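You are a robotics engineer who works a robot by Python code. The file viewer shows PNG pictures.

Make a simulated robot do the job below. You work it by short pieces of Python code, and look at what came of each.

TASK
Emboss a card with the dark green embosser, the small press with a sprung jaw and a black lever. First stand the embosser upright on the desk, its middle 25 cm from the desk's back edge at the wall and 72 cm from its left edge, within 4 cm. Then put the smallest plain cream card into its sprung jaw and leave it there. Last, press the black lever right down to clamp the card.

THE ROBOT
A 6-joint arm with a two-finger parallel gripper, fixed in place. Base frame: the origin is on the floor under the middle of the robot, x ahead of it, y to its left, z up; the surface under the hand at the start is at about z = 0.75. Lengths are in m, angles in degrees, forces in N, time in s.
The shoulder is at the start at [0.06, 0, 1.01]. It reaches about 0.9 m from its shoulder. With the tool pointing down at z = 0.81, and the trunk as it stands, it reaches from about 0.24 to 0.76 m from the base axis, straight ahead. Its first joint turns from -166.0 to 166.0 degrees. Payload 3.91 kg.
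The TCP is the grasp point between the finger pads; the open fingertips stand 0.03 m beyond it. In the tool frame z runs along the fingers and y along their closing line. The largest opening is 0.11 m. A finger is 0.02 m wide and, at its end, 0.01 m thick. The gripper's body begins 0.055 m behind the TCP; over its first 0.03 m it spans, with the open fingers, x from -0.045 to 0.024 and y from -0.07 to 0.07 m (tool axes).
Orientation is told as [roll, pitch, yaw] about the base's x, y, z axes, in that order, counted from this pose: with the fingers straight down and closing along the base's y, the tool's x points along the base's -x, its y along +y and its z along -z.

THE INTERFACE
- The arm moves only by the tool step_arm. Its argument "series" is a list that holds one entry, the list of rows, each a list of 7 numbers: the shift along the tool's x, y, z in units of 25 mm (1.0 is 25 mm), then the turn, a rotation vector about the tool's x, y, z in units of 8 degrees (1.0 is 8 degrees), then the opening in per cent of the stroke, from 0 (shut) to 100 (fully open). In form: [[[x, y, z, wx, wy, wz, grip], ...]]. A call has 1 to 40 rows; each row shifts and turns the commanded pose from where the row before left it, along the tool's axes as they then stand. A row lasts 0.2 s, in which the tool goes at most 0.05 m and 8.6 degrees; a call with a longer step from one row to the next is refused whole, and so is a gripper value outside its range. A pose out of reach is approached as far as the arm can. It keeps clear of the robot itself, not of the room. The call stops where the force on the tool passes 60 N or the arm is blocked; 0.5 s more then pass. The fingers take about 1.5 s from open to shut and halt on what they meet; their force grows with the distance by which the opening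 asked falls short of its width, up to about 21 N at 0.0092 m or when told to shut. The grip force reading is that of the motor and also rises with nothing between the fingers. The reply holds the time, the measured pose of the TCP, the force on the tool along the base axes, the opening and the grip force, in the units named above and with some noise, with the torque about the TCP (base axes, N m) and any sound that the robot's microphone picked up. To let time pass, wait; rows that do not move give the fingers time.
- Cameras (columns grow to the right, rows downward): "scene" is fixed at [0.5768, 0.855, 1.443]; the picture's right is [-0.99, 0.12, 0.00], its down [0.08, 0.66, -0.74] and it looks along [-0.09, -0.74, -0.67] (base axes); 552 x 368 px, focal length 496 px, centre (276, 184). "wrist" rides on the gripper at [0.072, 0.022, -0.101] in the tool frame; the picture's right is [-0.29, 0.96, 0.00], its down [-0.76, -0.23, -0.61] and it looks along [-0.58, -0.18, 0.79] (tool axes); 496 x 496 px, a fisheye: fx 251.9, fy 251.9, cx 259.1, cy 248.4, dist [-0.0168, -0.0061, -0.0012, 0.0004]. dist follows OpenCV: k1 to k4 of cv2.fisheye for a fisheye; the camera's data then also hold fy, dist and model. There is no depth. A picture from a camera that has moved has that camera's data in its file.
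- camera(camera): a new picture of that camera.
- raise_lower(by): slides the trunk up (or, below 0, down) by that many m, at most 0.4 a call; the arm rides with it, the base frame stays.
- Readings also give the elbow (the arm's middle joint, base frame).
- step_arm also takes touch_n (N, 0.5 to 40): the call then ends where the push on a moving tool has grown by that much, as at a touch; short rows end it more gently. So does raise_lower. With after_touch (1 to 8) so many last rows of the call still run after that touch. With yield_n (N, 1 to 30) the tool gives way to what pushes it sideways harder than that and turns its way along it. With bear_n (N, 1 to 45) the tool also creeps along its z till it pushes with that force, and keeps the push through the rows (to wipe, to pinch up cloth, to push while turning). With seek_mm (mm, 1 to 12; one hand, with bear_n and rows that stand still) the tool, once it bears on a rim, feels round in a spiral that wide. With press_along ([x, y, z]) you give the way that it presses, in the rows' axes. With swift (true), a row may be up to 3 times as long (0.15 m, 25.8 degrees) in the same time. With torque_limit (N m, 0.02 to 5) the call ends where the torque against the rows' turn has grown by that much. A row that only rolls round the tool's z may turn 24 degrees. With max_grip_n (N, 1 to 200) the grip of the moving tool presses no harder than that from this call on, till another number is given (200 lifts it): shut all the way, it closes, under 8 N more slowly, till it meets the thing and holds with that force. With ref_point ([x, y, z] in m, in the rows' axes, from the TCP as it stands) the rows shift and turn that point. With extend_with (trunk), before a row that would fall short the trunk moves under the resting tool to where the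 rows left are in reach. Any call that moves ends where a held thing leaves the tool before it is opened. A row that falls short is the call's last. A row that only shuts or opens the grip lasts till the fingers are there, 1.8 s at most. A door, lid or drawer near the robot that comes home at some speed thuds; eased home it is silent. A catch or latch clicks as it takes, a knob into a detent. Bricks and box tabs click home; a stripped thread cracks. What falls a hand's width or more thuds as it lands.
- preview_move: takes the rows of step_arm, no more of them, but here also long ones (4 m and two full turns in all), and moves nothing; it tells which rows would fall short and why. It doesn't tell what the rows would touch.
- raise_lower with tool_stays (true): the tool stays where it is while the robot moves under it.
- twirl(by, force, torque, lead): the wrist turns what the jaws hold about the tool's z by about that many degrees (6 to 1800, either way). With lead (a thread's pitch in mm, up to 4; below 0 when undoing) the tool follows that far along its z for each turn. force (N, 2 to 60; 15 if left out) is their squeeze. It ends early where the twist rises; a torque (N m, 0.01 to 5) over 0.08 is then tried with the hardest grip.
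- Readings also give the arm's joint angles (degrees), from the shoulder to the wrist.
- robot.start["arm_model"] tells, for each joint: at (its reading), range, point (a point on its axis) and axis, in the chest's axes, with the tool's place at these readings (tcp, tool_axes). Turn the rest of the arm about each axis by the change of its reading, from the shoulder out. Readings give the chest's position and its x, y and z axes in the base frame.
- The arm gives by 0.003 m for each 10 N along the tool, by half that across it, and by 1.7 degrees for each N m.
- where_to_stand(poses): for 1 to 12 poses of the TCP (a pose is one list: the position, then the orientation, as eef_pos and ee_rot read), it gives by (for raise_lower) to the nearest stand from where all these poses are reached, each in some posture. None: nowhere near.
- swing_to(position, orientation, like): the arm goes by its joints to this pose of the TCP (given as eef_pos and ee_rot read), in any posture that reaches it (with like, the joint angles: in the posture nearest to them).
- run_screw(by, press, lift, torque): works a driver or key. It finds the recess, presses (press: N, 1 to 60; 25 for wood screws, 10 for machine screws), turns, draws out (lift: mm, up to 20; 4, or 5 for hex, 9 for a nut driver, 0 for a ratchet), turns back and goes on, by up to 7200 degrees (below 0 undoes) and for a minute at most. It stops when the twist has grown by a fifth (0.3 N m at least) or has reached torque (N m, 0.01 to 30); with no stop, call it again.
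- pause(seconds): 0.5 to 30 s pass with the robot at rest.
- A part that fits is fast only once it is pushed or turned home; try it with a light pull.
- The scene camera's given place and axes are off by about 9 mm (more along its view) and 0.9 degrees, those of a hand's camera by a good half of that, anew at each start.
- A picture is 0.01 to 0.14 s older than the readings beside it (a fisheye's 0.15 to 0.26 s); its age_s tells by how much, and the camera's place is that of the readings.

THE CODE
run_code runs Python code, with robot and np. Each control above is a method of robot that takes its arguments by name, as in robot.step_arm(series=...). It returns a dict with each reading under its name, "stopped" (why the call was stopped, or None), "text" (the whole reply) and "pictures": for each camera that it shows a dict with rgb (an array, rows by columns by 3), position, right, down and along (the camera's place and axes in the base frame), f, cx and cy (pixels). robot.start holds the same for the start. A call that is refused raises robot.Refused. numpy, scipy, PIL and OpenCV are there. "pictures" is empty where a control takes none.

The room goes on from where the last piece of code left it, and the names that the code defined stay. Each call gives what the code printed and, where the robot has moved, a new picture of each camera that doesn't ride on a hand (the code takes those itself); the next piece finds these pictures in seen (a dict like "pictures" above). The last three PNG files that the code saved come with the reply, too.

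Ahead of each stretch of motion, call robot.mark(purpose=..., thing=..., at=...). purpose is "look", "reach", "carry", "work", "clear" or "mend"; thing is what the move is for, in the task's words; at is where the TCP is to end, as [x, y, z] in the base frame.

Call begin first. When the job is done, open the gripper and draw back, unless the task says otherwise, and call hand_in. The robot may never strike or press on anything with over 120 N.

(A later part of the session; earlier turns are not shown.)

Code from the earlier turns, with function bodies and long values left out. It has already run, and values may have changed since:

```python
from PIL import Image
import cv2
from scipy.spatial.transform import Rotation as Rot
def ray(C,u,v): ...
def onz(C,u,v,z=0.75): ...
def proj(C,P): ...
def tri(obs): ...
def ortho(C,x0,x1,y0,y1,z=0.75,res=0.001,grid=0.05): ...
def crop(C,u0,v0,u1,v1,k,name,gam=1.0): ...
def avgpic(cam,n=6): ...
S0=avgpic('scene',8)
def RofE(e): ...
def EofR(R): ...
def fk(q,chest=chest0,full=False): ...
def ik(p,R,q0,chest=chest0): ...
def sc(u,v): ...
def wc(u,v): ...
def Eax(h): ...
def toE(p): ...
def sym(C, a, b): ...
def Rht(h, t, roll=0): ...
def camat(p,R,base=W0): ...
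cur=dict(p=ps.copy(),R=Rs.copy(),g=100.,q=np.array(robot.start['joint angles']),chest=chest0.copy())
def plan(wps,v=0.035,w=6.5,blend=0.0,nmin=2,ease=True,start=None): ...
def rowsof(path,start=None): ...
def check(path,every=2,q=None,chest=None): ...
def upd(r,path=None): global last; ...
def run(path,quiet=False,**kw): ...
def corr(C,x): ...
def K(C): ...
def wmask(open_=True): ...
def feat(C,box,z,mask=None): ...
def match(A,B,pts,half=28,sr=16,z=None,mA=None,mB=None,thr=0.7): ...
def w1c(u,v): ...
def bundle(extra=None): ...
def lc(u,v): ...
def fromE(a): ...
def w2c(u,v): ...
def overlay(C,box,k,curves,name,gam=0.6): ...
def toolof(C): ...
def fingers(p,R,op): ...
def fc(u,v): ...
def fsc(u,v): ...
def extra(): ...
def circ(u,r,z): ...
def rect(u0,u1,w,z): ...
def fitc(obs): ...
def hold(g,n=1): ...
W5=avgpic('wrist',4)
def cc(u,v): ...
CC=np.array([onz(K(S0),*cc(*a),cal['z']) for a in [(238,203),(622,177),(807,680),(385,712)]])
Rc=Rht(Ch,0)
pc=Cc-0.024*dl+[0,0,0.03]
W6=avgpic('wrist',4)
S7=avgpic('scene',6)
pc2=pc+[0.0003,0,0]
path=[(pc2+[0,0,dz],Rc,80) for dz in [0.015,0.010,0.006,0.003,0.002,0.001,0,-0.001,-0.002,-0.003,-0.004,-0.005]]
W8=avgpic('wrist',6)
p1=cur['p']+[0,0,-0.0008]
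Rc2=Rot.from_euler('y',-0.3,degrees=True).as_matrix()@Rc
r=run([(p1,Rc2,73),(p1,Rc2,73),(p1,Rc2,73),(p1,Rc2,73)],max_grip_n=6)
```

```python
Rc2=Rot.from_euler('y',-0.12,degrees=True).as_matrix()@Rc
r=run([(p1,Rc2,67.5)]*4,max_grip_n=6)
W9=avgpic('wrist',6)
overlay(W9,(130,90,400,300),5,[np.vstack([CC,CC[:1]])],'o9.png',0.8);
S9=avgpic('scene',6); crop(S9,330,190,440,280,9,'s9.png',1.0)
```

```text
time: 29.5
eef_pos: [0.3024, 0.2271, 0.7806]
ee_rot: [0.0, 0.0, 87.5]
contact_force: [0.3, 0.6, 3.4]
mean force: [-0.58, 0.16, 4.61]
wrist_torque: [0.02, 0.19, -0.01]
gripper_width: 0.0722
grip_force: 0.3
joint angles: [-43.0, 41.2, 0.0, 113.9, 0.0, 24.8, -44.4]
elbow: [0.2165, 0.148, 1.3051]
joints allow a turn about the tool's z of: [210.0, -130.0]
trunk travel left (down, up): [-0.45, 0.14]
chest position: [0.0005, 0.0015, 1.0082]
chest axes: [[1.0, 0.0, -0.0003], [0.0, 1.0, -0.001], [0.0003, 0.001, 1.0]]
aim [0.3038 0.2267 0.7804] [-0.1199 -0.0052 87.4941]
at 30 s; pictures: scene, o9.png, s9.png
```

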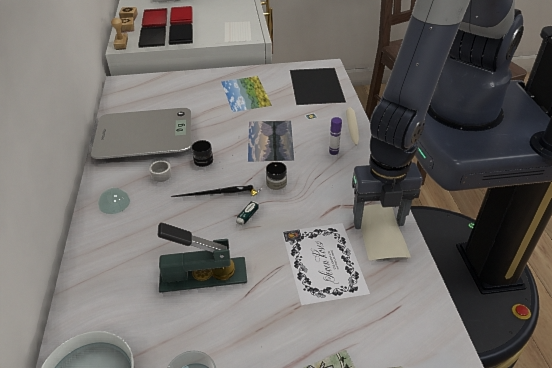

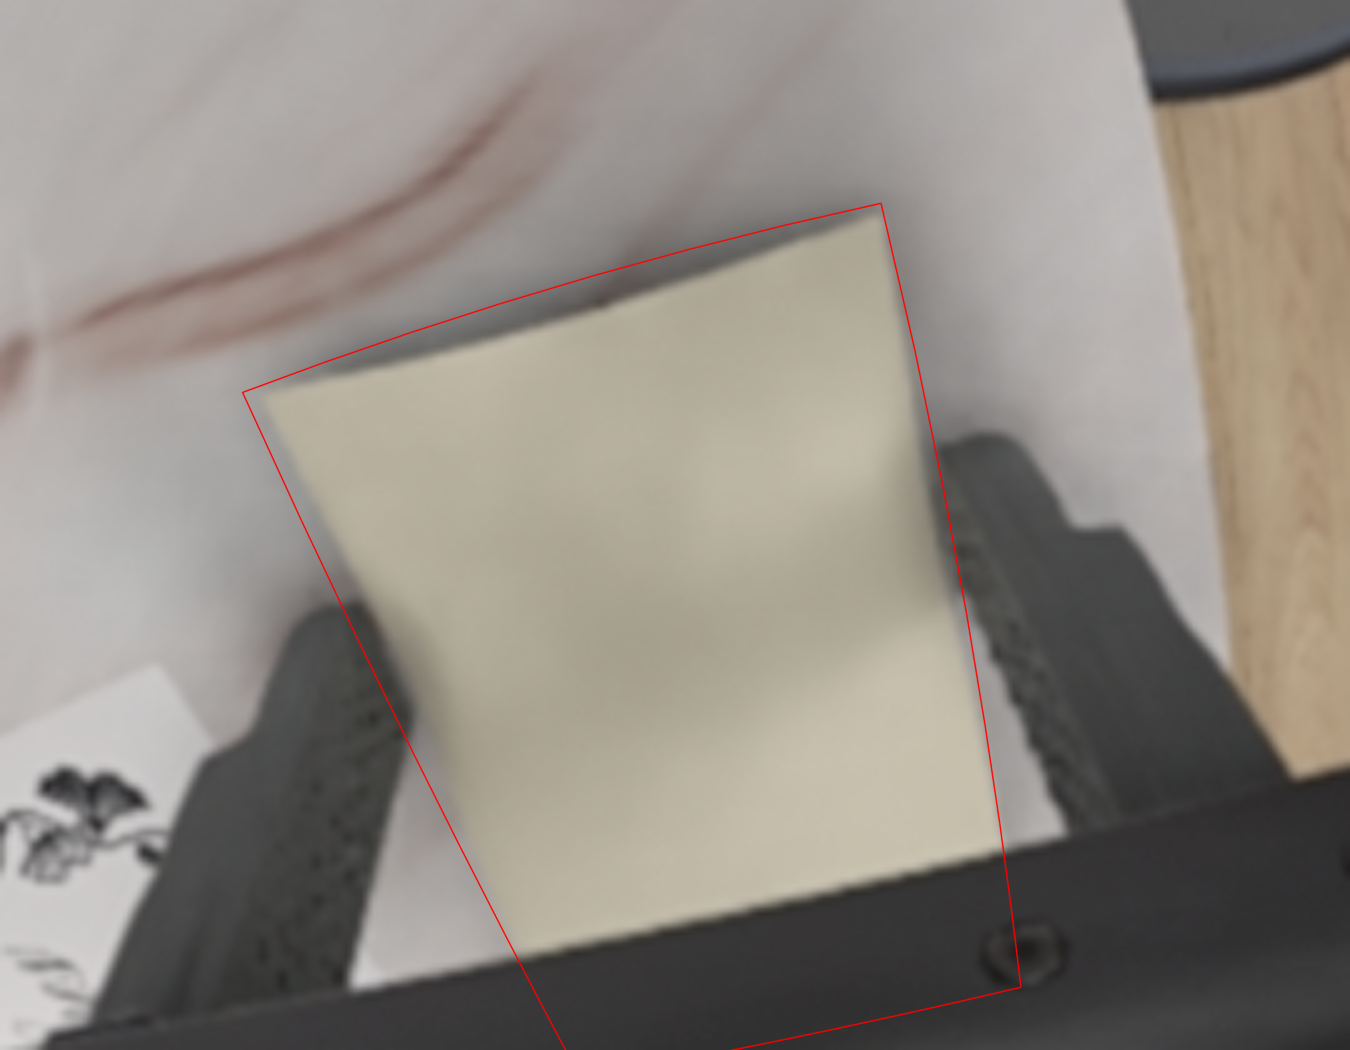

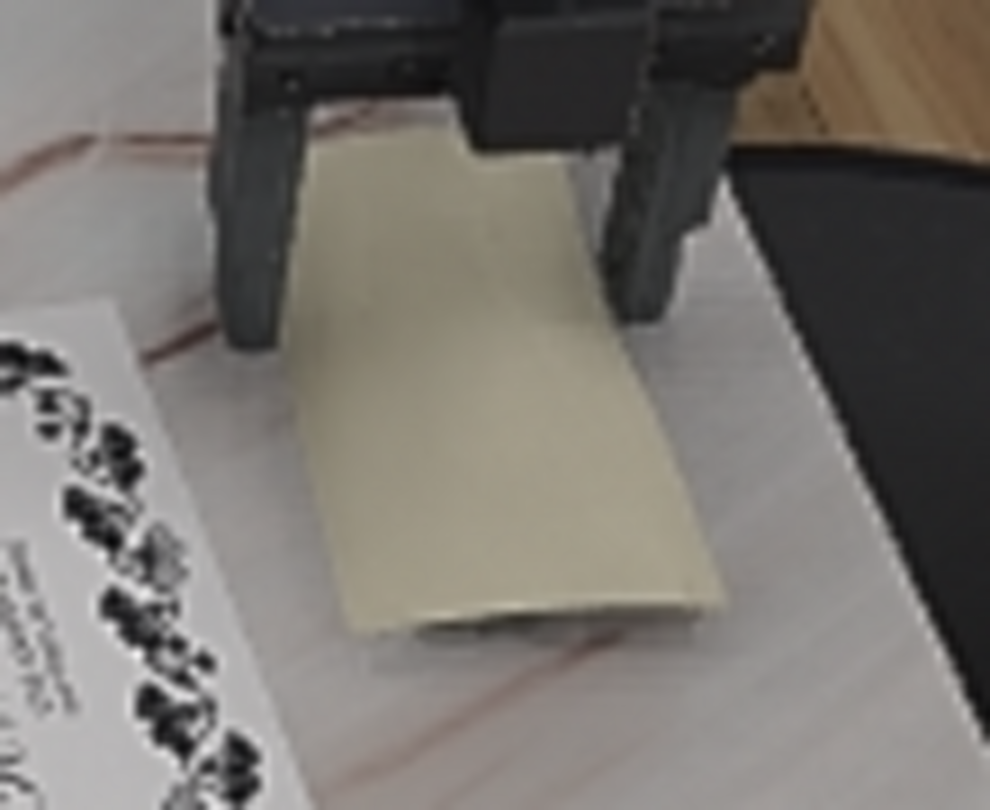

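```python
robot.mark(purpose='carry',thing='the smallest plain cream card',at=[0.57,0.301,0.785])
path=[(p1+[0,0,dz],Rc2,67.5) for dz in [0.001,0.003,0.006,0.011,0.017,0.022,0.025]]
r=run(path)
W10=avgpic('wrist',6)
overlay(W10,(130,90,400,300),5,[np.vstack([CC,CC[:1]])+[0,0,0.025]],'o10.png',0.8);
S10=avgpic('scene',6); overlay(S10,(330,180,440,280),9,[np.vstack([CC,CC[:1]])+[0,0,0.024]],'s10.png',1.0);
```

```text
time: 31.2
eef_pos: [0.3043, 0.2254, 0.8053]
ee_rot: [0.1, 0.1, 87.5]
contact_force: [0.1, -0.1, -0.5]
wrist_torque: [-0.04, -0.02, 0.0]
gripper_width: 0.0725
grip_force: 0.3
joint angles: [-43.0, 36.9, 0.0, 114.2, 0.0, 29.0, -44.5]
elbow: [0.202, 0.1322, 1.3198]
joints allow a turn about the tool's z of: [210.0, -130.0]
trunk travel left (down, up): [-0.45, 0.14]
chest position: [0.0005, 0.0015, 1.0082]
chest axes: [[1.0, 0.0, -0.0003], [0.0, 1.0, -0.001], [0.0003, 0.001, 1.0]]
aim [0.3038 0.2267 0.8054] [-0.1199 -0.0052 87.4941]
at 31 s; pictures: scene, o10.png, s10.png
```

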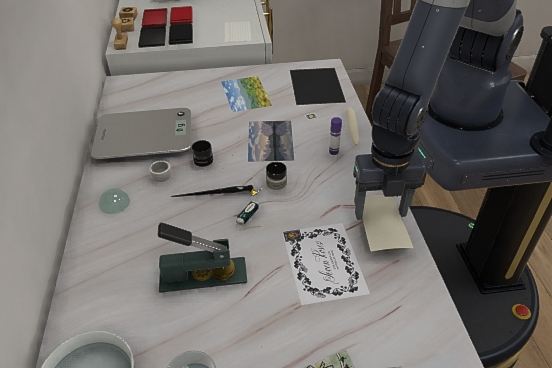

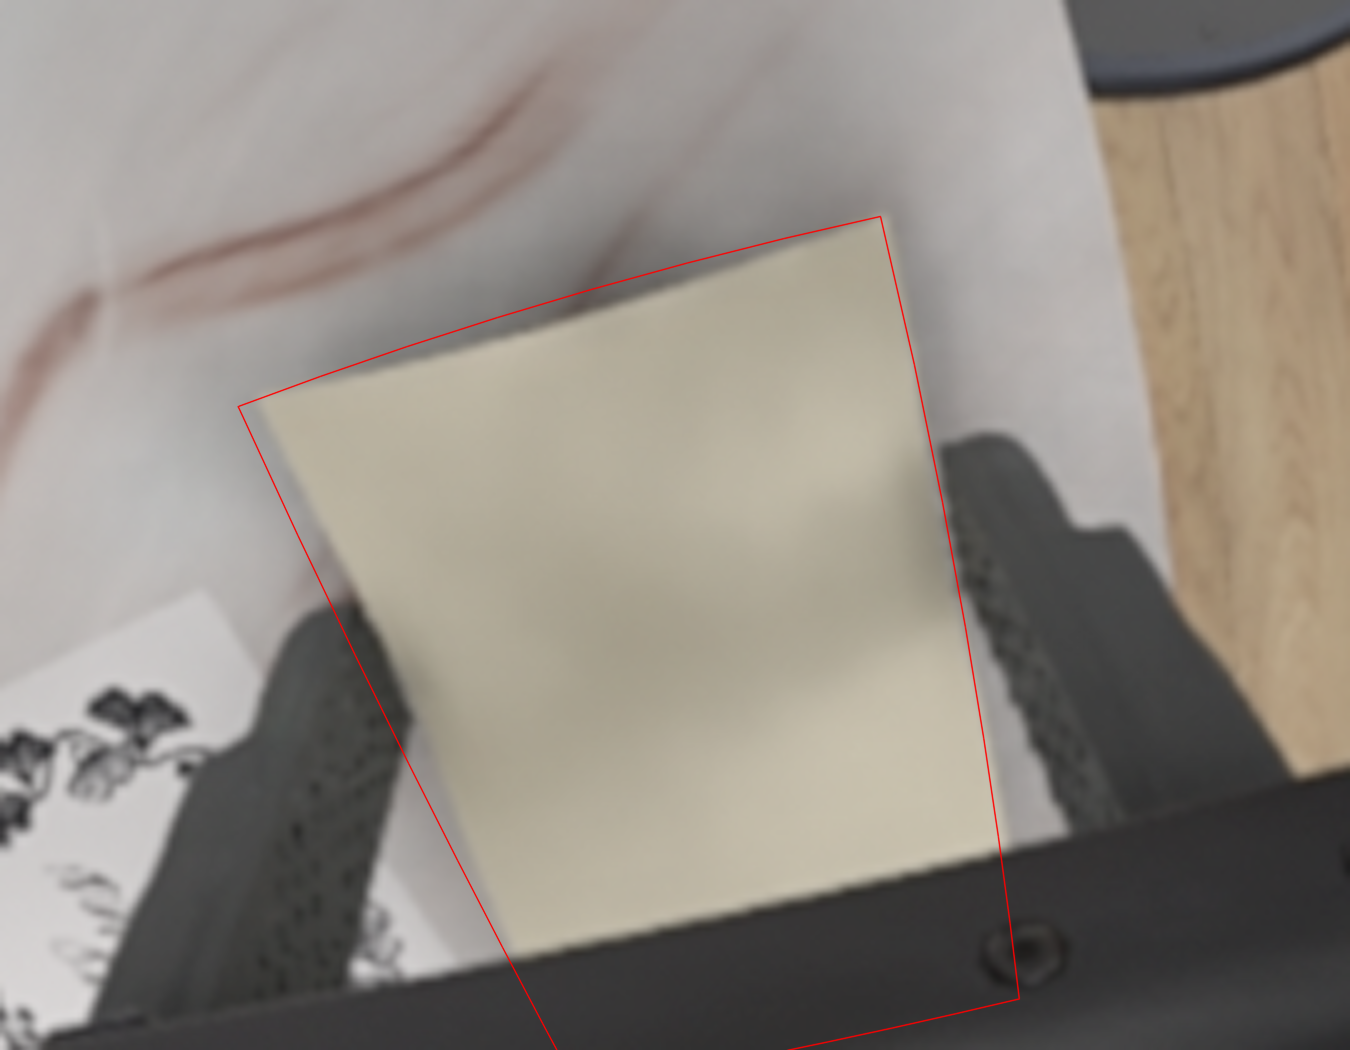

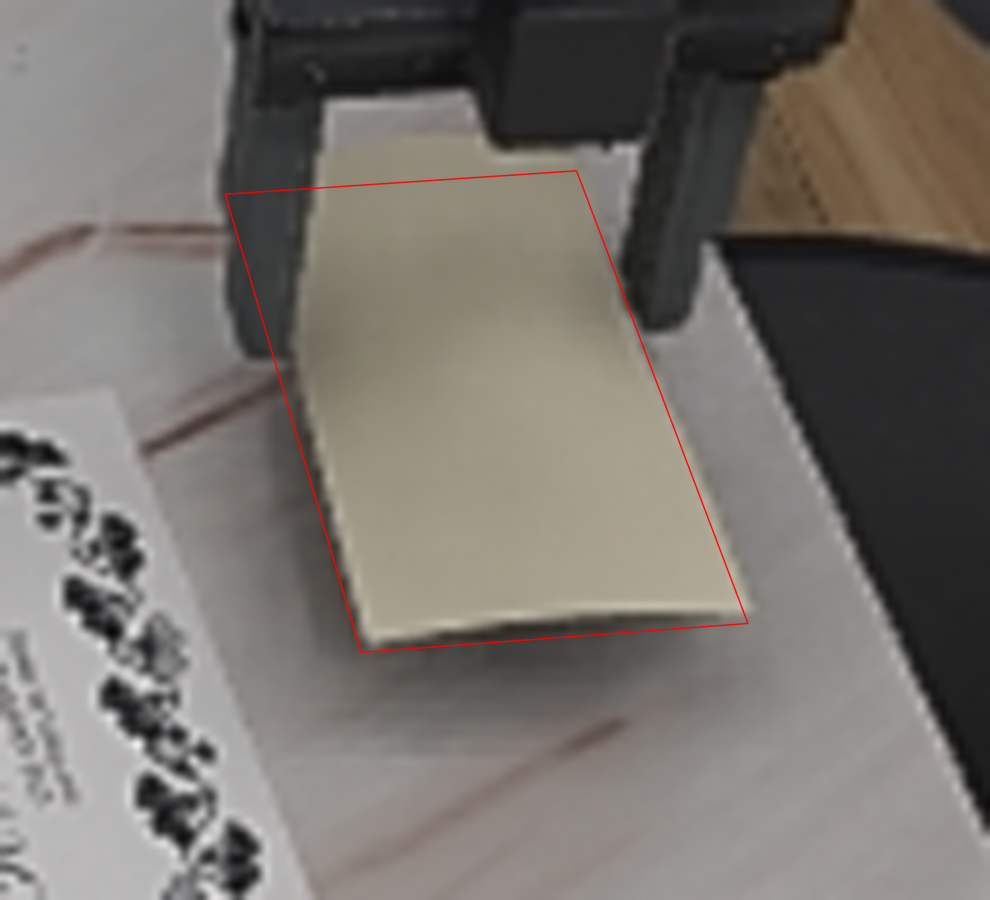

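```python
zprior=(0.7512,0.0005)
def s7c(u,v): return (140+(u+.5)/9-.5,200+(v+.5)/9-.5)
B=np.array([onz(K(S7),*s7c(*a),0.7555) for a in [(173,820),(962,737),(942,512)]]); print(B)
Ec=np.r_[((B[0]+B[2])/2)[:2],0.7512]; Eh=np.arctan2(*(B[0]-B[1])[[1,0]]); print(Ec,np.degrees(Eh),np.linalg.norm(B[0]-B[1]),np.linalg.norm(B[2]-B[1]))
cs=[rect(-0.0722,0.0722,0.0266,0.004),rect(-0.0722,0.0722,0.0266,0),circ(-0.034,0.02,0.004),circ(-0.034,0.02,0.011),circ(-0.034,0.02,0.015)]
overlay(W6,(170,70,310,220),7,cs,'o6.png',0.5); overlay(S7,(140,200,270,310),9,cs,'o7s.png')
crop(W5,175,85,290,175,10,'die.png',0.6)
```

```text
[[0.7104 0.328  0.7555]
 [0.5629 0.3297 0.7555]
 [0.5621 0.2749 0.7555]]
[0.6362 0.3014 0.7512] -0.665716471669362 0.14743925569709854 0.05488813330163797
at 31 s; pictures: o6.png, o7s.png, die.png
```

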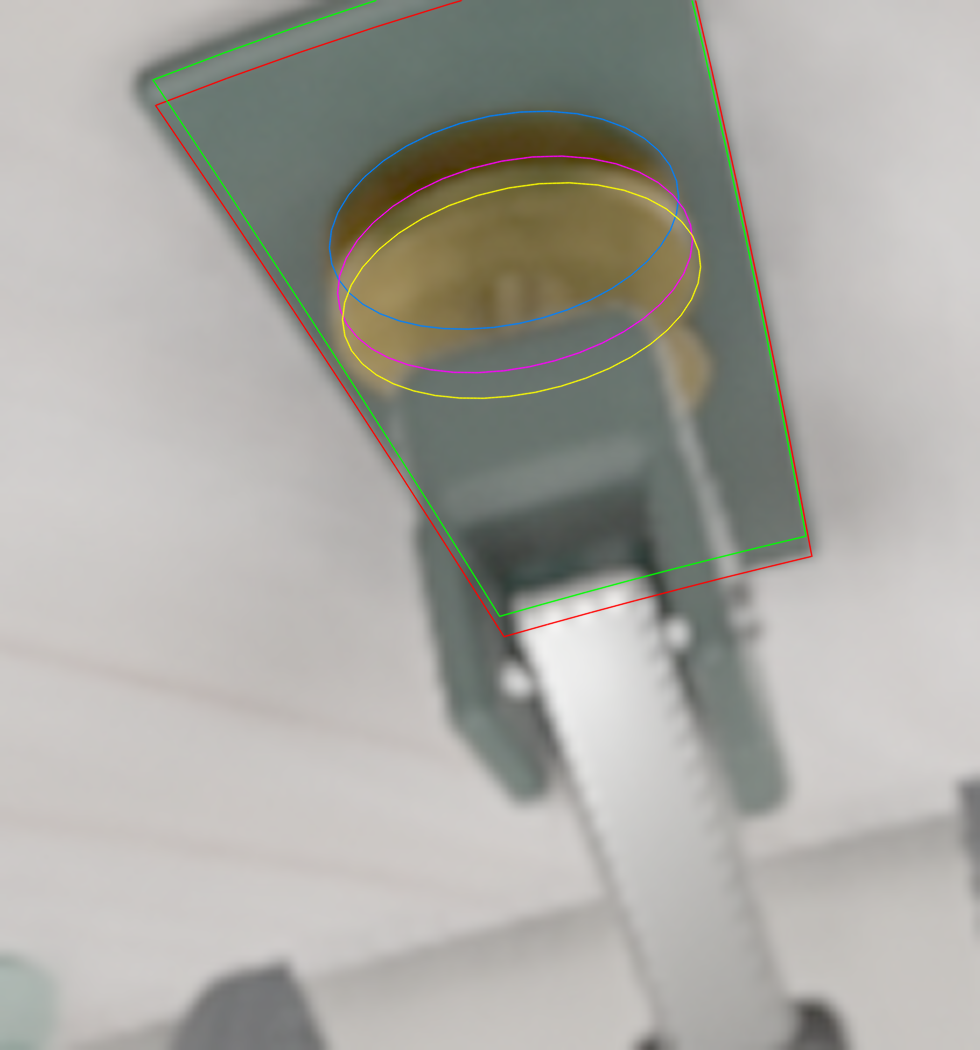

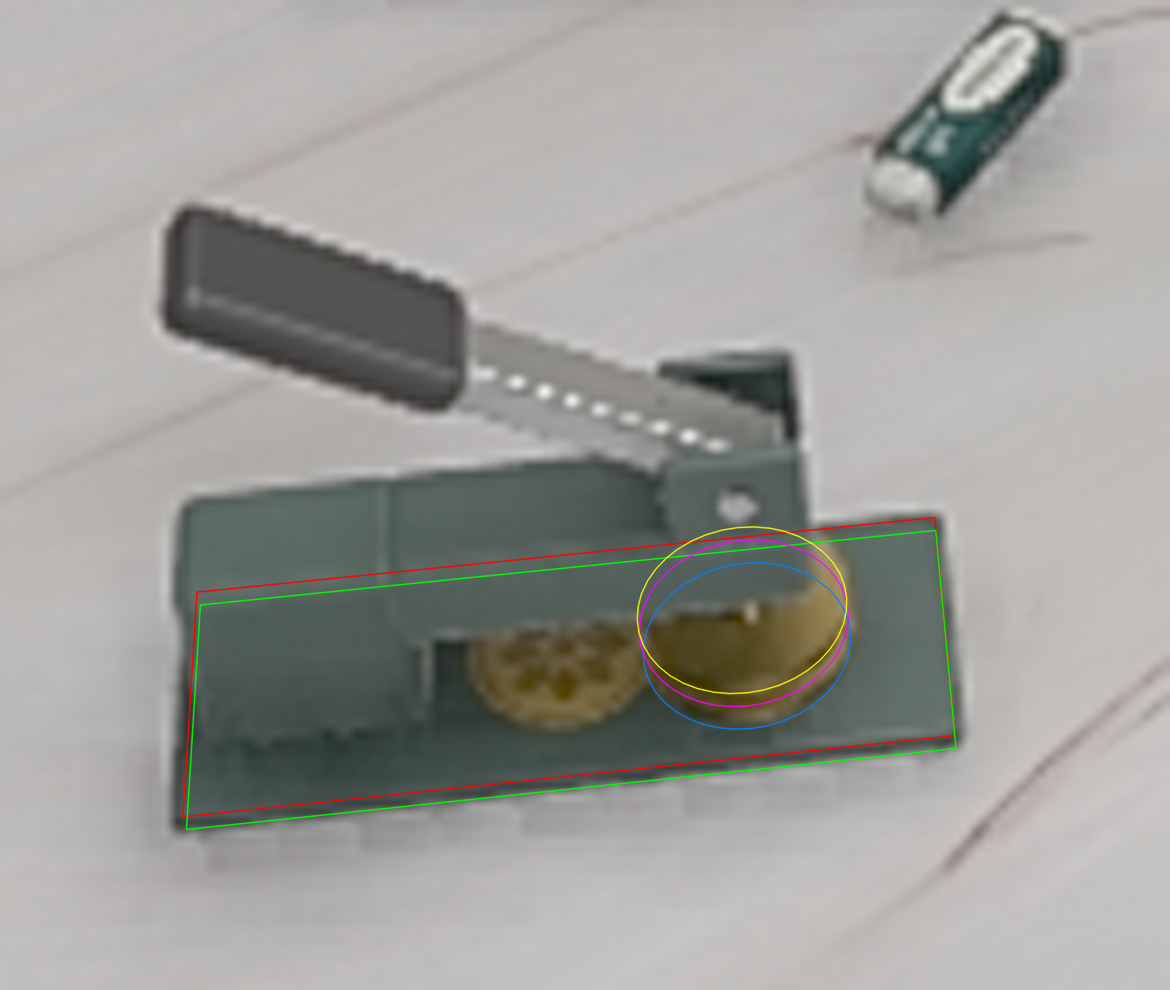

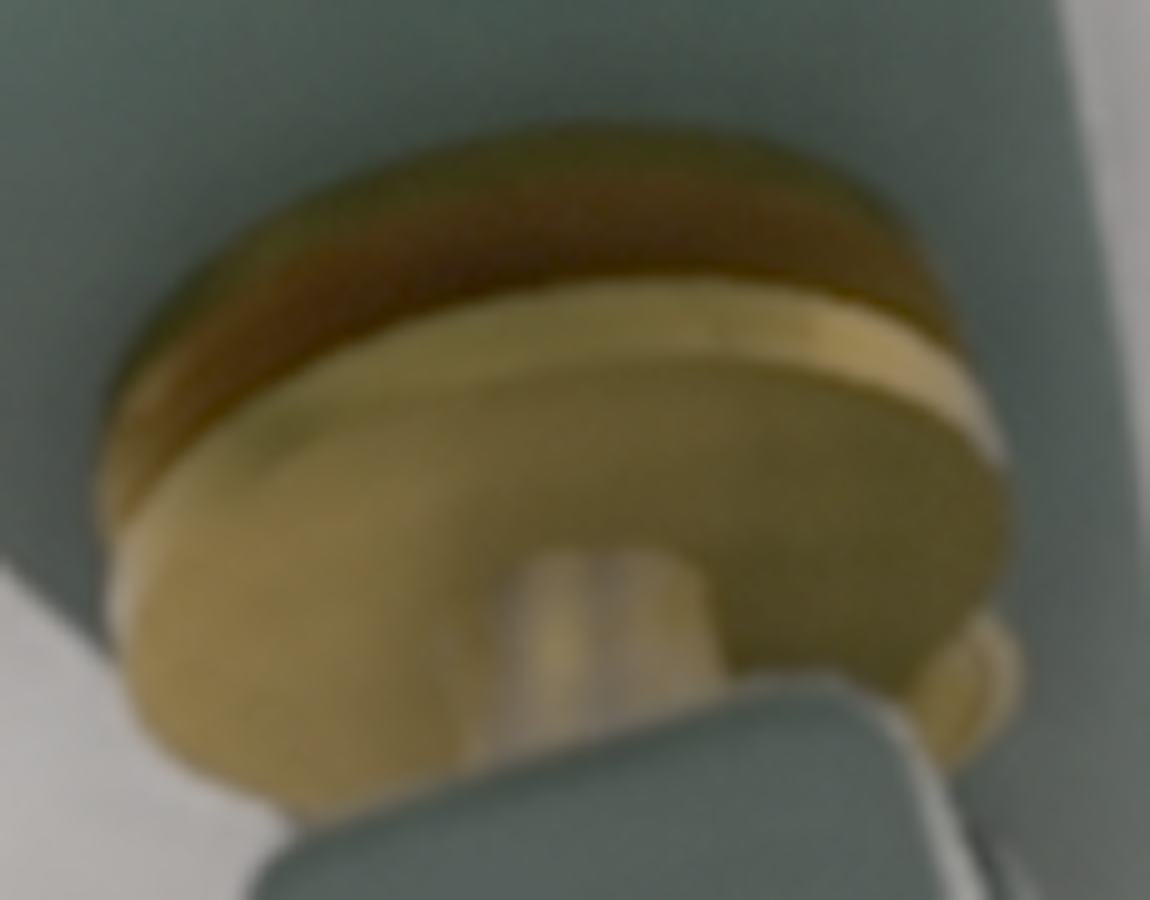

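```python
# jaw heights from the close wrist view (same relative pose as when it was set down)
Cv=K(camat(np.array([0.6338,0.3018,0.8047]),Rht(0,48)))
def dc(u,v): return (175+(u+.5)/10-.5,85+(v+.5)/10-.5)
def w4c(u,v): return (120+(u+.5)/4-.5,40+(v+.5)/4-.5)
o=toE(Cv['position']); print(o)
for u0 in (-0.054,-0.056):
  for n,a in [('low bottom',dc(500,134)),('low top',dc(508,185)),('up bottom',dc(522,292)),('up top',dc(535,373))]:
    d=Eax(Eh)@ray(Cv,*a); print(u0,n,o+d*(u0-o[0])/d[0])
for n,a in [('base bottom',w4c(310,80)),('base top',w4c(320,113))]:
    d=Eax(Eh)@ray(Cv,*a); print(n,o+d*(-0.073-o[0])/d[0])
from scipy.ndimage import map_coordinates
def samp(C,P):
    uv=proj(K(C),P); return np.stack([map_coordinates(C['rgb'][...,k].astype(float),[uv[...,1],uv[...,0]],order=1) for k in range(3)],-1)
# leading edge profile against assumed height
p8,R8=toolof(W8); p10,R10=toolof(W10); print(p8,p10,toolof(W9)[0])
CCz=CC.copy(); CT=(CCz-p8)@R8; print(CT)
zs=np.arange(-0.008,0.018,0.001)
for name,C,p,R in [('flat',S0,p8,R8),('held',S10,p10,R10)]:
    print(name,np.round(zs*1000))
    for f in [0.1,0.3,0.5,0.7,0.9]:
        fs=np.linspace(f-0.06,f+0.06,9)
        P=np.array([[p+R@(CT[3]+(CT[2]-CT[3])*g)+[0,0,z] for g in fs] for z in zs])
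        c=samp(C,P).mean(1); print(f,'L',np.round(c.mean(1)).astype(int).tolist()); print('    Y',np.round(c[:,1]-c[:,2]).astype(int).tolist())
```

```text
[-0.1314  0.0176  0.0727]
-0.054 low bottom [-0.054   0.0045  0.0049]
-0.054 low top [-0.054   0.0044  0.0077]
-0.054 up bottom [-0.054   0.004   0.0133]
-0.054 up top [-0.054   0.0039  0.0172]
-0.056 low bottom [-0.056   0.0048  0.0067]
-0.056 low top [-0.056   0.0047  0.0094]
-0.056 up bottom [-0.056   0.0044  0.0148]
-0.056 up top [-0.056   0.0042  0.0187]
base bottom [-0.073   0.0011 -0.002 ]
base top [-0.073   0.0016  0.0033]
[0.3021 0.2276 0.7815] [0.3012 0.2267 0.8055] [0.3018 0.2278 0.7819]
[[ 0.0406 -0.0397  0.0296]
 [ 0.0402  0.0369  0.0296]
 [-0.087   0.0366  0.0295]
 [-0.0868 -0.0396  0.0295]]
flat [-8. -7. -6. -5. -4. -3. -2. -1.  0.  1.  2.  3.  4.  5.  6.  7.  8.  9.
 10. 11. 12. 13. 14. 15. 16. 17.]
0.1 L [164, 164, 164, 164, 164, 163, 162, 165, 172, 179, 181, 180, 180, 179, 178, 178, 178, 178, 178, 178, 178, 178, 177, 177, 177, 177]
    Y [2, 3, 3, 3, 4, 6, 8, 10, 12, 15, 17, 18, 20, 20, 21, 21, 21, 22, 22, 22, 22, 22, 21, 21, 21, 22]
0.3 L [164, 164, 164, 163, 163, 163, 163, 162, 166, 173, 179, 180, 179, 178, 178, 178, 178, 178, 178, 178, 178, 178, 178, 178, 178, 178]
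    Y [2, 3, 3, 4, 4, 6, 8, 10, 12, 14, 17, 18, 20, 21, 21, 21, 21, 21, 22, 22, 22, 22, 22, 22, 22, 21]
0.5 L [156, 156, 156, 156, 156, 156, 157, 162, 167, 173, 176, 180, 180, 179, 178, 178, 178, 178, 178, 178, 178, 178, 178, 178, 178, 178]
    Y [3, 4, 4, 4, 6, 7, 9, 11, 13, 15, 17, 18, 19, 20, 21, 21, 20, 20, 20, 20, 20, 20, 20, 20, 20, 21]
0.7 L [135, 132, 133, 135, 138, 143, 147, 154, 165, 175, 180, 180, 180, 179, 178, 178, 178, 178, 178, 178, 178, 178, 178, 178, 178, 178]
    Y [4, 4, 5, 5, 6, 7, 9, 10, 13, 15, 17, 18, 20, 20, 21, 21, 21, 21, 21, 21, 21, 21, 21, 21, 21, 21]
0.9 L [159, 159, 159, 158, 157, 156, 157, 157, 162, 170, 179, 181, 180, 179, 178, 178, 177, 176, 175, 175, 174, 174, 173, 173, 173, 172]
    Y [3, 3, 3, 4, 5, 6, 8, 10, 12, 14, 16, 17, 18, 19, 19, 19, 19, 18, 18, 17, 17, 16, 15, 14, 13, 13]
held [-8. -7. -6. -5. -4. -3. -2. -1.  0.  1.  2.  3.  4.  5.  6.  7.  8.  9.
 10. 11. 12. 13. 14. 15. 16. 17.]
0.1 L [86, 85, 85, 85, 82, 79, 76, 76, 77, 90, 116, 143, 157, 161, 163, 160, 158, 157, 156, 155, 155, 155, 154, 154, 153, 153]
    Y [3, 3, 3, 3, 4, 4, 5, 6, 7, 9, 11, 13, 15, 16, 18, 18, 19, 19, 19, 19, 19, 19, 19, 19, 19, 19]
0.3 L [72, 71, 70, 69, 68, 67, 65, 63, 59, 55, 62, 86, 111, 135, 153, 164, 161, 157, 155, 154, 154, 154, 154, 154, 154, 154]
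    Y [2, 2, 2, 2, 2, 2, 3, 3, 5, 6, 8, 10, 12, 14, 16, 17, 18, 18, 19, 19, 19, 19, 19, 19, 19, 19]
0.5 L [69, 69, 68, 68, 68, 68, 65, 62, 59, 57, 56, 67, 94, 121, 141, 156, 165, 163, 160, 159, 158, 157, 157, 157, 157, 157]
    Y [2, 2, 2, 2, 2, 2, 2, 3, 3, 5, 6, 8, 10, 13, 14, 16, 17, 18, 19, 19, 19, 19, 19, 19, 19, 19]
0.7 L [85, 84, 84, 83, 82, 81, 80, 77, 74, 72, 73, 76, 98, 136, 168, 172, 167, 163, 162, 161, 160, 160, 160, 160, 160, 159]
    Y [1, 1, 1, 1, 1, 1, 1, 2, 3, 4, 6, 8, 10, 12, 15, 16, 18, 19, 19, 20, 20, 20, 19, 19, 19, 19]
0.9 L [114, 114, 115, 116, 117, 117, 115, 114, 114, 115, 121, 142, 164, 173, 171, 168, 166, 164, 163, 162, 161, 159, 157, 155, 154, 153]
    Y [1, 1, 1, 1, 2, 2, 3, 4, 6, 7, 9, 12, 14, 15, 17, 18, 18, 18, 17, 17, 16, 16, 15, 15, 14, 13]
at 31 s; pictures: none, as the robot has not moved
```

```python
Eh=np.radians(-0.4); ZT=0.7514
Ri=Rht(-0.4,2.5)
def tcp_for(lead_u,tip_h,R=Ri):
    tip=fromE([lead_u-0.0868,0,0]); tip[2]=ZT+tip_h
    return tip-0.03*R[:,2]+[0.001,-0.0005,0]
pi0=tcp_for(-0.064,0.0042)
robot.mark(purpose='carry',thing='the smallest plain cream card',at=tcp_for(0.016,0.0013).tolist())
path=plan([(tcp_for(-0.095,0.015),Ri,67.5),(pi0,Ri,67.5)],v=0.012,w=5.5,blend=0.8)
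check(path,4)
r=run(path)
W11=avgpic('wrist',8); S11=avgpic('scene',8)
p11,R11=toolof(W11); print(p11,EofR(R11))
def cardmodel(p,R):
    out=[]
    lead=[p+R@np.array([-0.0868,y,0.0296-(0.001+0.0034*np.cos(np.pi*y/0.076))]) for y in np.linspace(-0.038,0.038,9)]
    return [lead]
cs=[rect(-0.073,0.073,0.027,0.004),circ(-0.034,0.02,0.007),circ(-0.034,0.02,0.0127)]
overlay(W11,(130,90,400,320),5,cardmodel(p11,R11)+cs,'o11.png',0.8)
overlay(S11,(190,210,340,320),8,cardmodel(p11,R11),'s11.png',0.8);
```

```text
0 [0.3068 0.2283 0.8052] [-43.  37.   0. 113.  -0.  29. -43.] 0.0
4 [0.3411 0.2455 0.8032] [-41.  40.   0. 107.  -0.  32. -24.] 0.0
8 [0.378  0.264  0.8009] [-40.  44.   0.  99.  -1.  36.  -4.] 0.0
12 [0.4148 0.2825 0.7987] [-39.  48.   0.  91.  -1.  39.  17.] 0.0
16 [0.4521 0.3    0.7958] [-38.  52.   0.  83.  -2.  44.  38.] 0.0
20 [0.4851 0.302  0.7856] [-36.  56.   0.  76.  -2.  46.  38.] 0.0
time: 35.8
eef_pos: [0.4844, 0.3011, 0.7832]
ee_rot: [0.0, -2.7, -0.4]
contact_force: [-0.8, 0.2, 0.3]
wrist_torque: [-0.02, 0.06, 0.0]
gripper_width: 0.0725
grip_force: 0.0
joint angles: [-35.9, 56.0, 0.0, 76.5, -2.1, 45.3, 37.8]
elbow: [0.2917, 0.1688, 1.2373]
joints allow a turn about the tool's z of: [130.0, -210.0]
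trunk travel left (down, up): [-0.45, 0.14]
chest position: [0.0008, 0.0012, 1.0092]
chest axes: [[1.0, 0.0, -0.0008], [0.0, 1.0, -0.0012], [0.0008, 0.0012, 1.0]]
aim [0.4851 0.302  0.7856] [-0.  -2.5 -0.4]
[0.4823 0.3038 0.7837] [ 0.133  -2.5608 -0.3355]
at 36 s; pictures: scene, o11.png, s11.png
```

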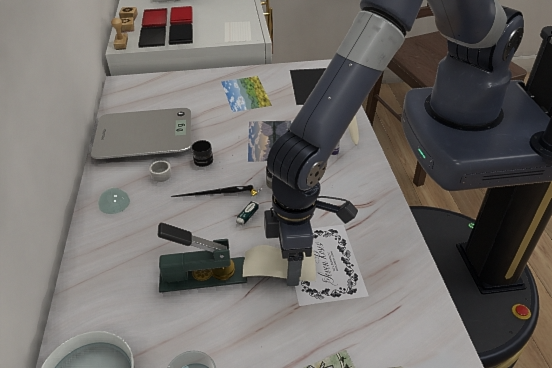

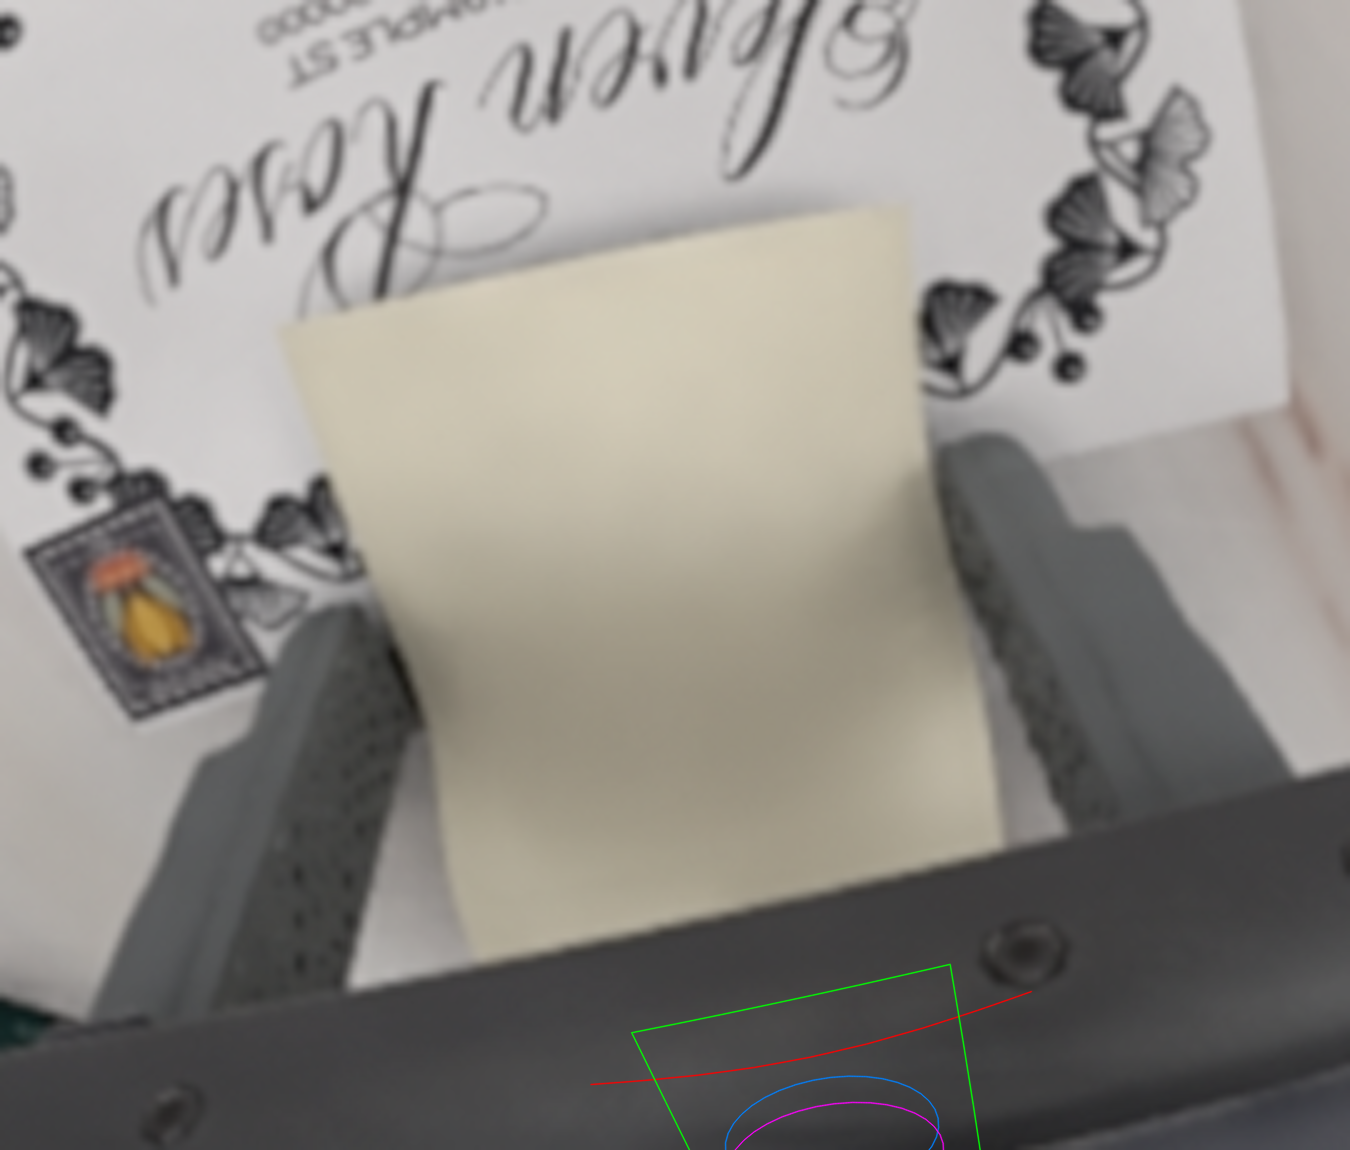

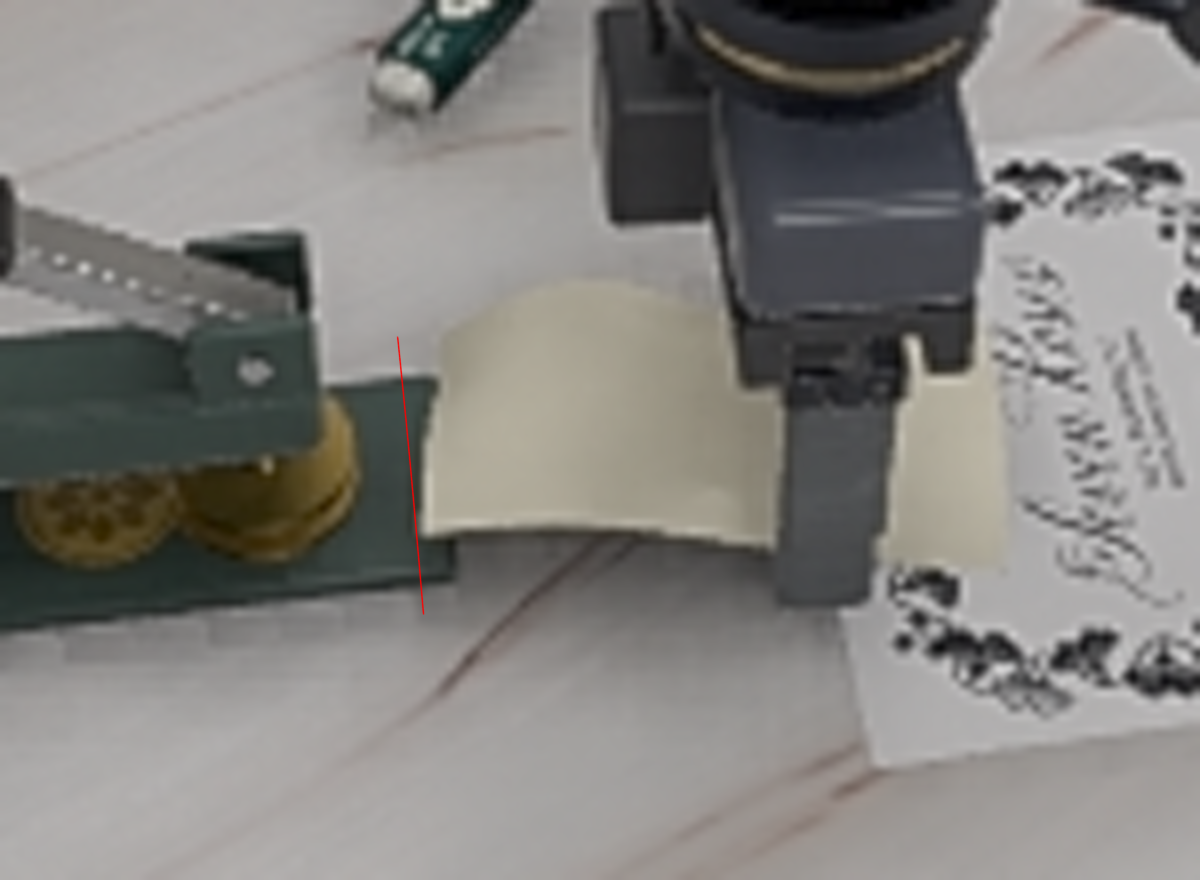

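```python
pbk=cur['p']+[-0.010,0,0.012]
robot.mark(purpose='mend',thing='the smallest plain cream card',at=pbk.tolist())
path=plan([(cur['p']+[-0.008,0,0.003],Ri,67.5),(pbk,Ri,67.5)],v=0.004,blend=0.5)
r=run(path)
W12=avgpic('wrist',8); S12=avgpic('scene',8)
p12,R12=toolof(W12); print(p12,EofR(R12))
overlay(W12,(130,90,400,320),5,cardmodel(p12,R12)+cs,'o12.png',0.8)
overlay(S12,(190,210,340,320),8,cardmodel(p12,R12),'s12.png',0.8);
```

```text
time: 37.8
eef_pos: [0.474, 0.3035, 0.7958]
ee_rot: [0.1, -2.7, -0.2]
contact_force: [0.1, -1.2, 0.7]
wrist_torque: [-0.01, 0.01, 0.02]
gripper_width: 0.0725
grip_force: 0.0
joint angles: [-36.7, 53.7, 0.0, 78.5, -2.2, 45.6, 38.6]
elbow: [0.2811, 0.1659, 1.2485]
joints allow a turn about the tool's z of: [130.0, -210.0]
trunk travel left (down, up): [-0.45, 0.14]
chest position: [0.0008, 0.0012, 1.0092]
chest axes: [[1.0, 0.0, -0.0008], [0.0, 1.0, -0.0013], [0.0008, 0.0013, 1.0]]
aim [0.4751 0.302  0.7976] [-0.  -2.5 -0.4]
[0.4734 0.3028 0.7954] [ 0.0813 -2.6305 -0.2365]
at 38 s; pictures: scene, o12.png, s12.png
```

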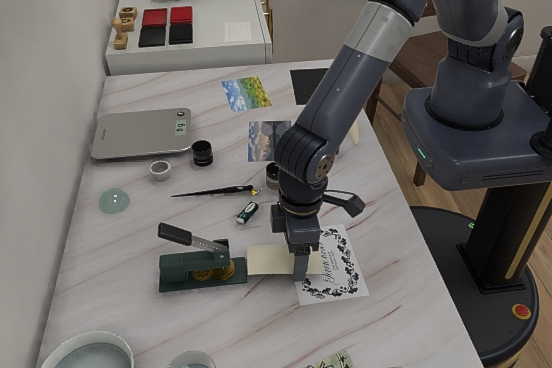

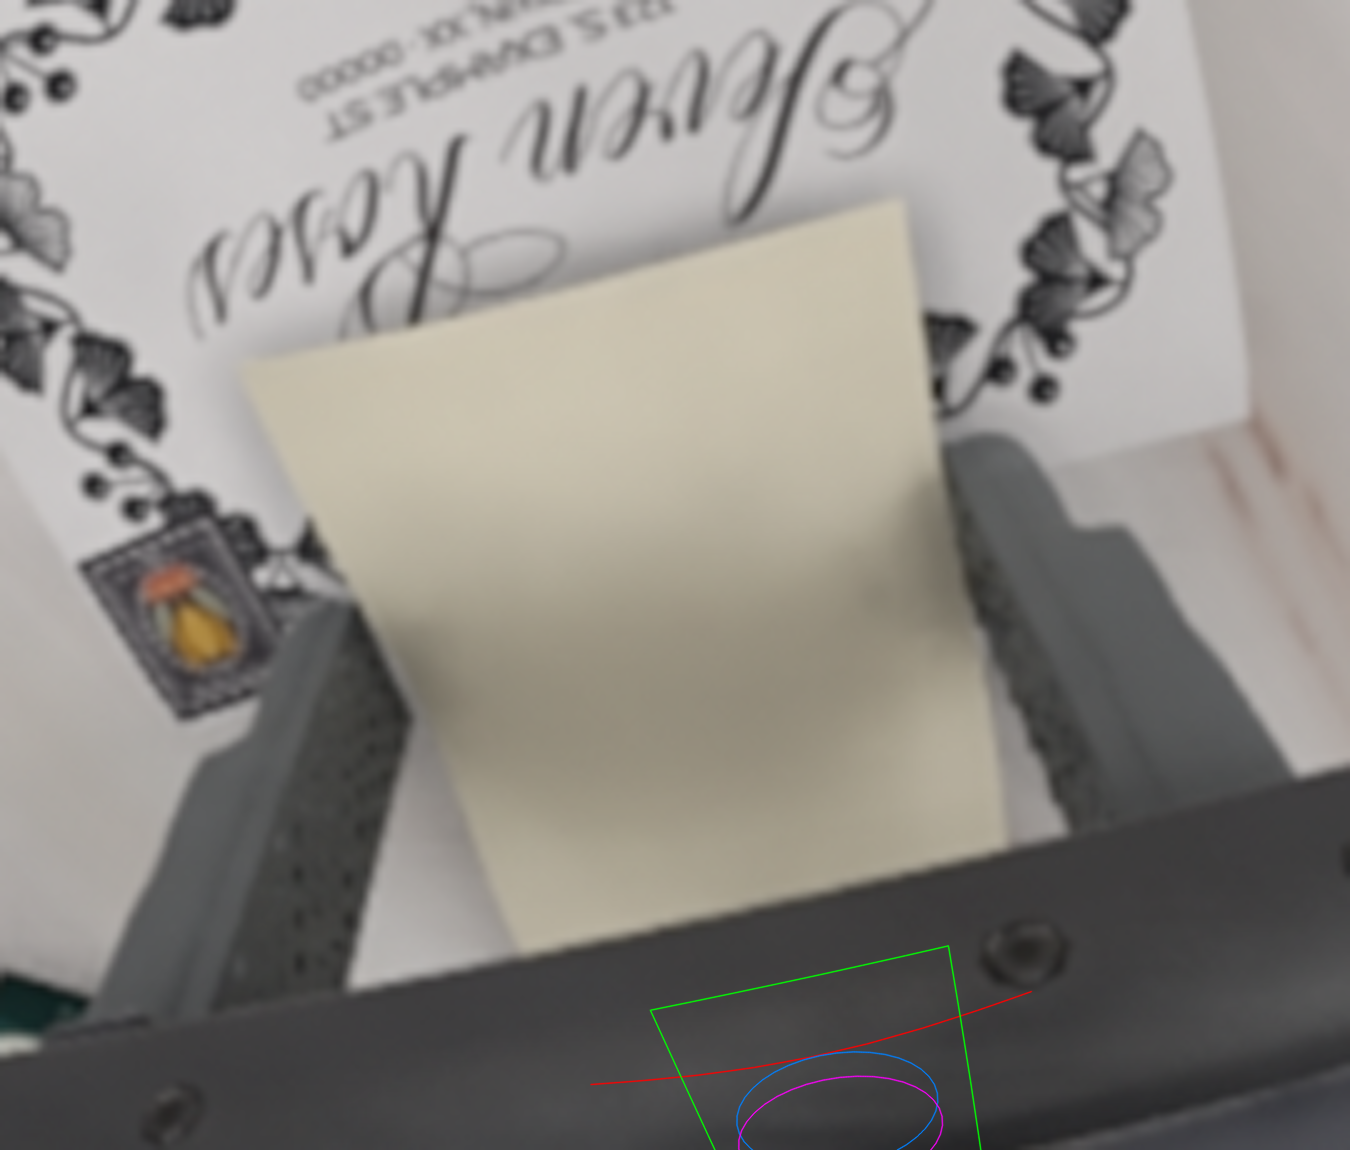

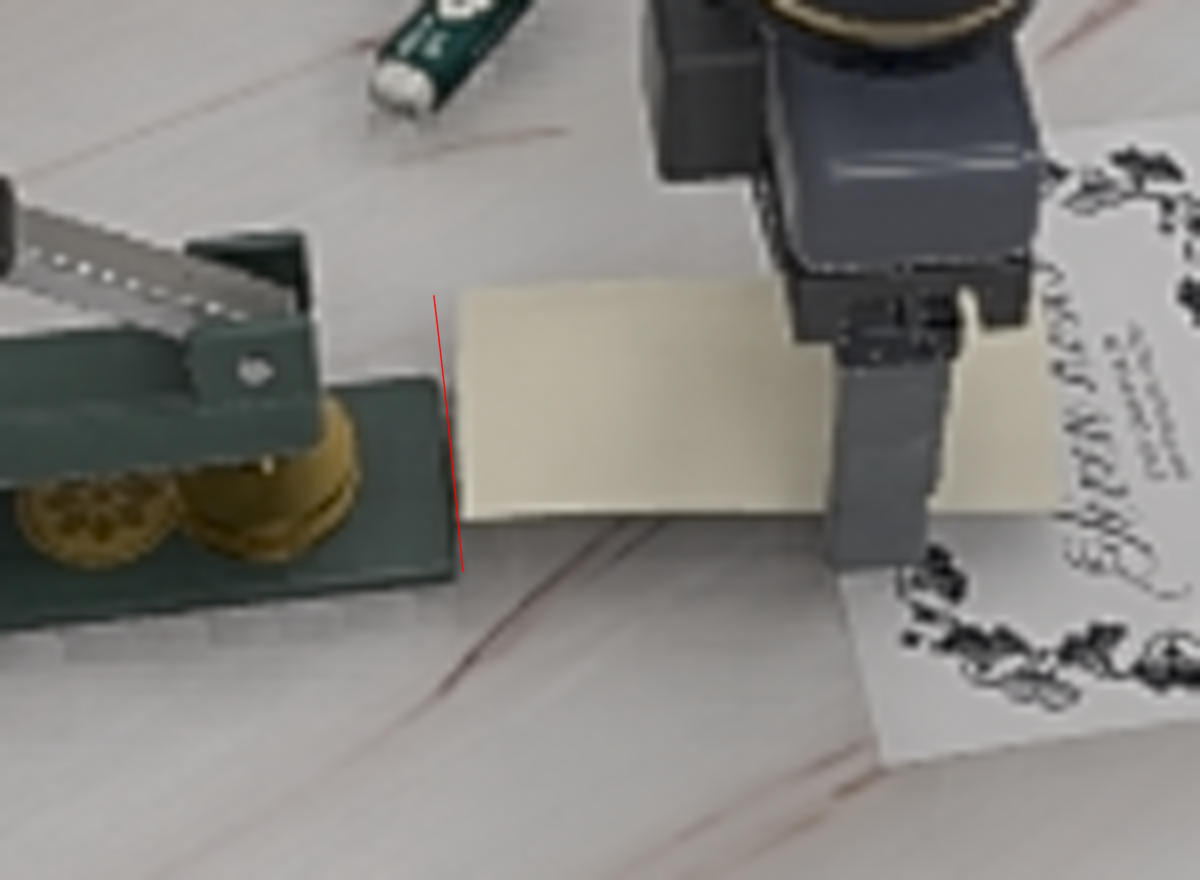

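```python
def o5(u,v): return (130+(u+.5)/5-.5,90+(v+.5)/5-.5)
def s8(u,v): return (190+(u+.5)/8-.5,210+(v+.5)/8-.5)
def edge3d(Wc,wpts,Sc,spts):
    sp=np.array(spts,float); sd=np.concatenate([np.linspace(sp[i],sp[i+1],200) for i in range(len(sp)-1)]); out=[]
    A,Bc=K(Wc),K(Sc)
    for a in wpts:
        best=min((tri([(A,*a),(Bc,*b)]) for b in sd),key=lambda t:t[1][0]); out.append(np.r_[best[0],best[1][0]])
    return np.array(out)
def show(E,p,R):
    for e in E: print('E',np.round(toE(e[:3])*1000,1),'tool',np.round((e[:3]-p)@R*1000,1),round(e[3]*1000,1))
near=edge3d(W12,[o5(*a) for a in [(905,195),(922,310),(940,430),(975,615),(992,730),(1008,845)]],S12,[s8(*a) for a in [(460,519),(560,513),(700,511),(825,513),(940,513),(1066,513)]])
far=edge3d(W12,[o5(*a) for a in [(235,365),(313,520),(355,600),(420,725),(470,840),(522,955)]],S12,[s8(*a) for a in [(456,290),(560,281),(680,277),(775,279),(965,288),(1045,290)]])
show(near,p12,R12); print(); show(far,p12,R12)
print('before');
def s9_(u,v): return (330+(u+.5)/9-.5,180+(v+.5)/9-.5)
n0=edge3d(W10,[o5(*a) for a in [(890,212),(933,440),(965,600),(990,730),(1012,845)]],S10,[s9_(*a) for a in [(580,150),(622,290),(650,350),(700,470),(752,608)]])
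f0=edge3d(W10,[o5(*a) for a in [(258,402),(362,600),(425,730),(470,850),(515,955)]],S10,[s9_(*a) for a in [(245,175),(298,350),(328,500),(367,643)]])
show(n0,p10,R10); print(); show(f0,p10,R10)
im=S12['rgb'][225:295,235:335].astype(float); y=np.clip((im[...,1]-im[...,2])*10,0,255).astype(np.uint8)
Image.fromarray(cv2.resize(y,None,fx=12,fy=12,interpolation=cv2.INTER_CUBIC)).save('y.png')
im=np.clip((S12['rgb'][225:295,235:335].astype(float)-120)*3,0,255).astype(np.uint8)
Image.fromarray(cv2.resize(im,None,fx=12,fy=12,interpolation=cv2.INTER_CUBIC)).save('y2.png')
```

```text
E [-203.1   38.7   17. ] tool [41.4 38.5 25.3] 0.4
E [-190.5   37.8   18.4] tool [28.7 37.6 24.6] 0.0
E [-176.2   37.    19.7] tool [14.3 36.7 23.9] 0.0
E [-152.8   36.7   23.5] tool [-9.2 36.4 21.2] 0.0
E [-136.8   36.3   26.1] tool [-25.3  36.   19.3] 0.0
E [-118.8   36.    29. ] tool [-43.4  35.6  17.3] 0.0

E [-199.7  -49.1  -11.2] tool [ 39.5 -49.3  53.6] 0.0
E [-177.8  -43.9   -0.5] tool [ 17.1 -44.2  43.9] 0.0
E [-166.9  -41.2    5.1] tool [  6.  -41.5  38.8] 0.0
E [-149.9  -37.4   13.2] tool [-11.4 -37.7  31.4] 0.0
E [-131.6  -36.8   17.4] tool [-29.9 -37.2  28.2] 0.0
E [-108.9  -37.1   19.5] tool [-52.6 -37.6  27.1] 0.0
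before
E [-372.7 -115.9   28.6] tool [40.1 36.7 25.7] 0.0
E [-371.3  -86.7   25. ] tool [10.9 36.4 29.3] 0.0
E [-370.6  -64.3   25.5] tool [-11.5  36.5  28.8] 0.0
E [-370.2  -43.8   26.2] tool [-32.   36.9  28.1] 0.0
E [-370.4  -21.    24.8] tool [-54.8  37.9  29.5] 0.0

E [-299.5 -118.5   29.3] tool [ 40.1 -36.5  24.9] 0.0
E [-299.2  -89.4   27.2] tool [ 11.  -35.8  27. ] 0.0
E [-298.5  -68.5   26.8] tool [ -9.9 -35.7  27.4] 0.0
E [-296.1  -47.8   27.3] tool [-30.7 -37.4  26.9] 0.0
E [-293.9  -26.    26.9] tool [-52.6 -38.7  27.3] 0.0
at 38 s; pictures: y.png, y2.png
```

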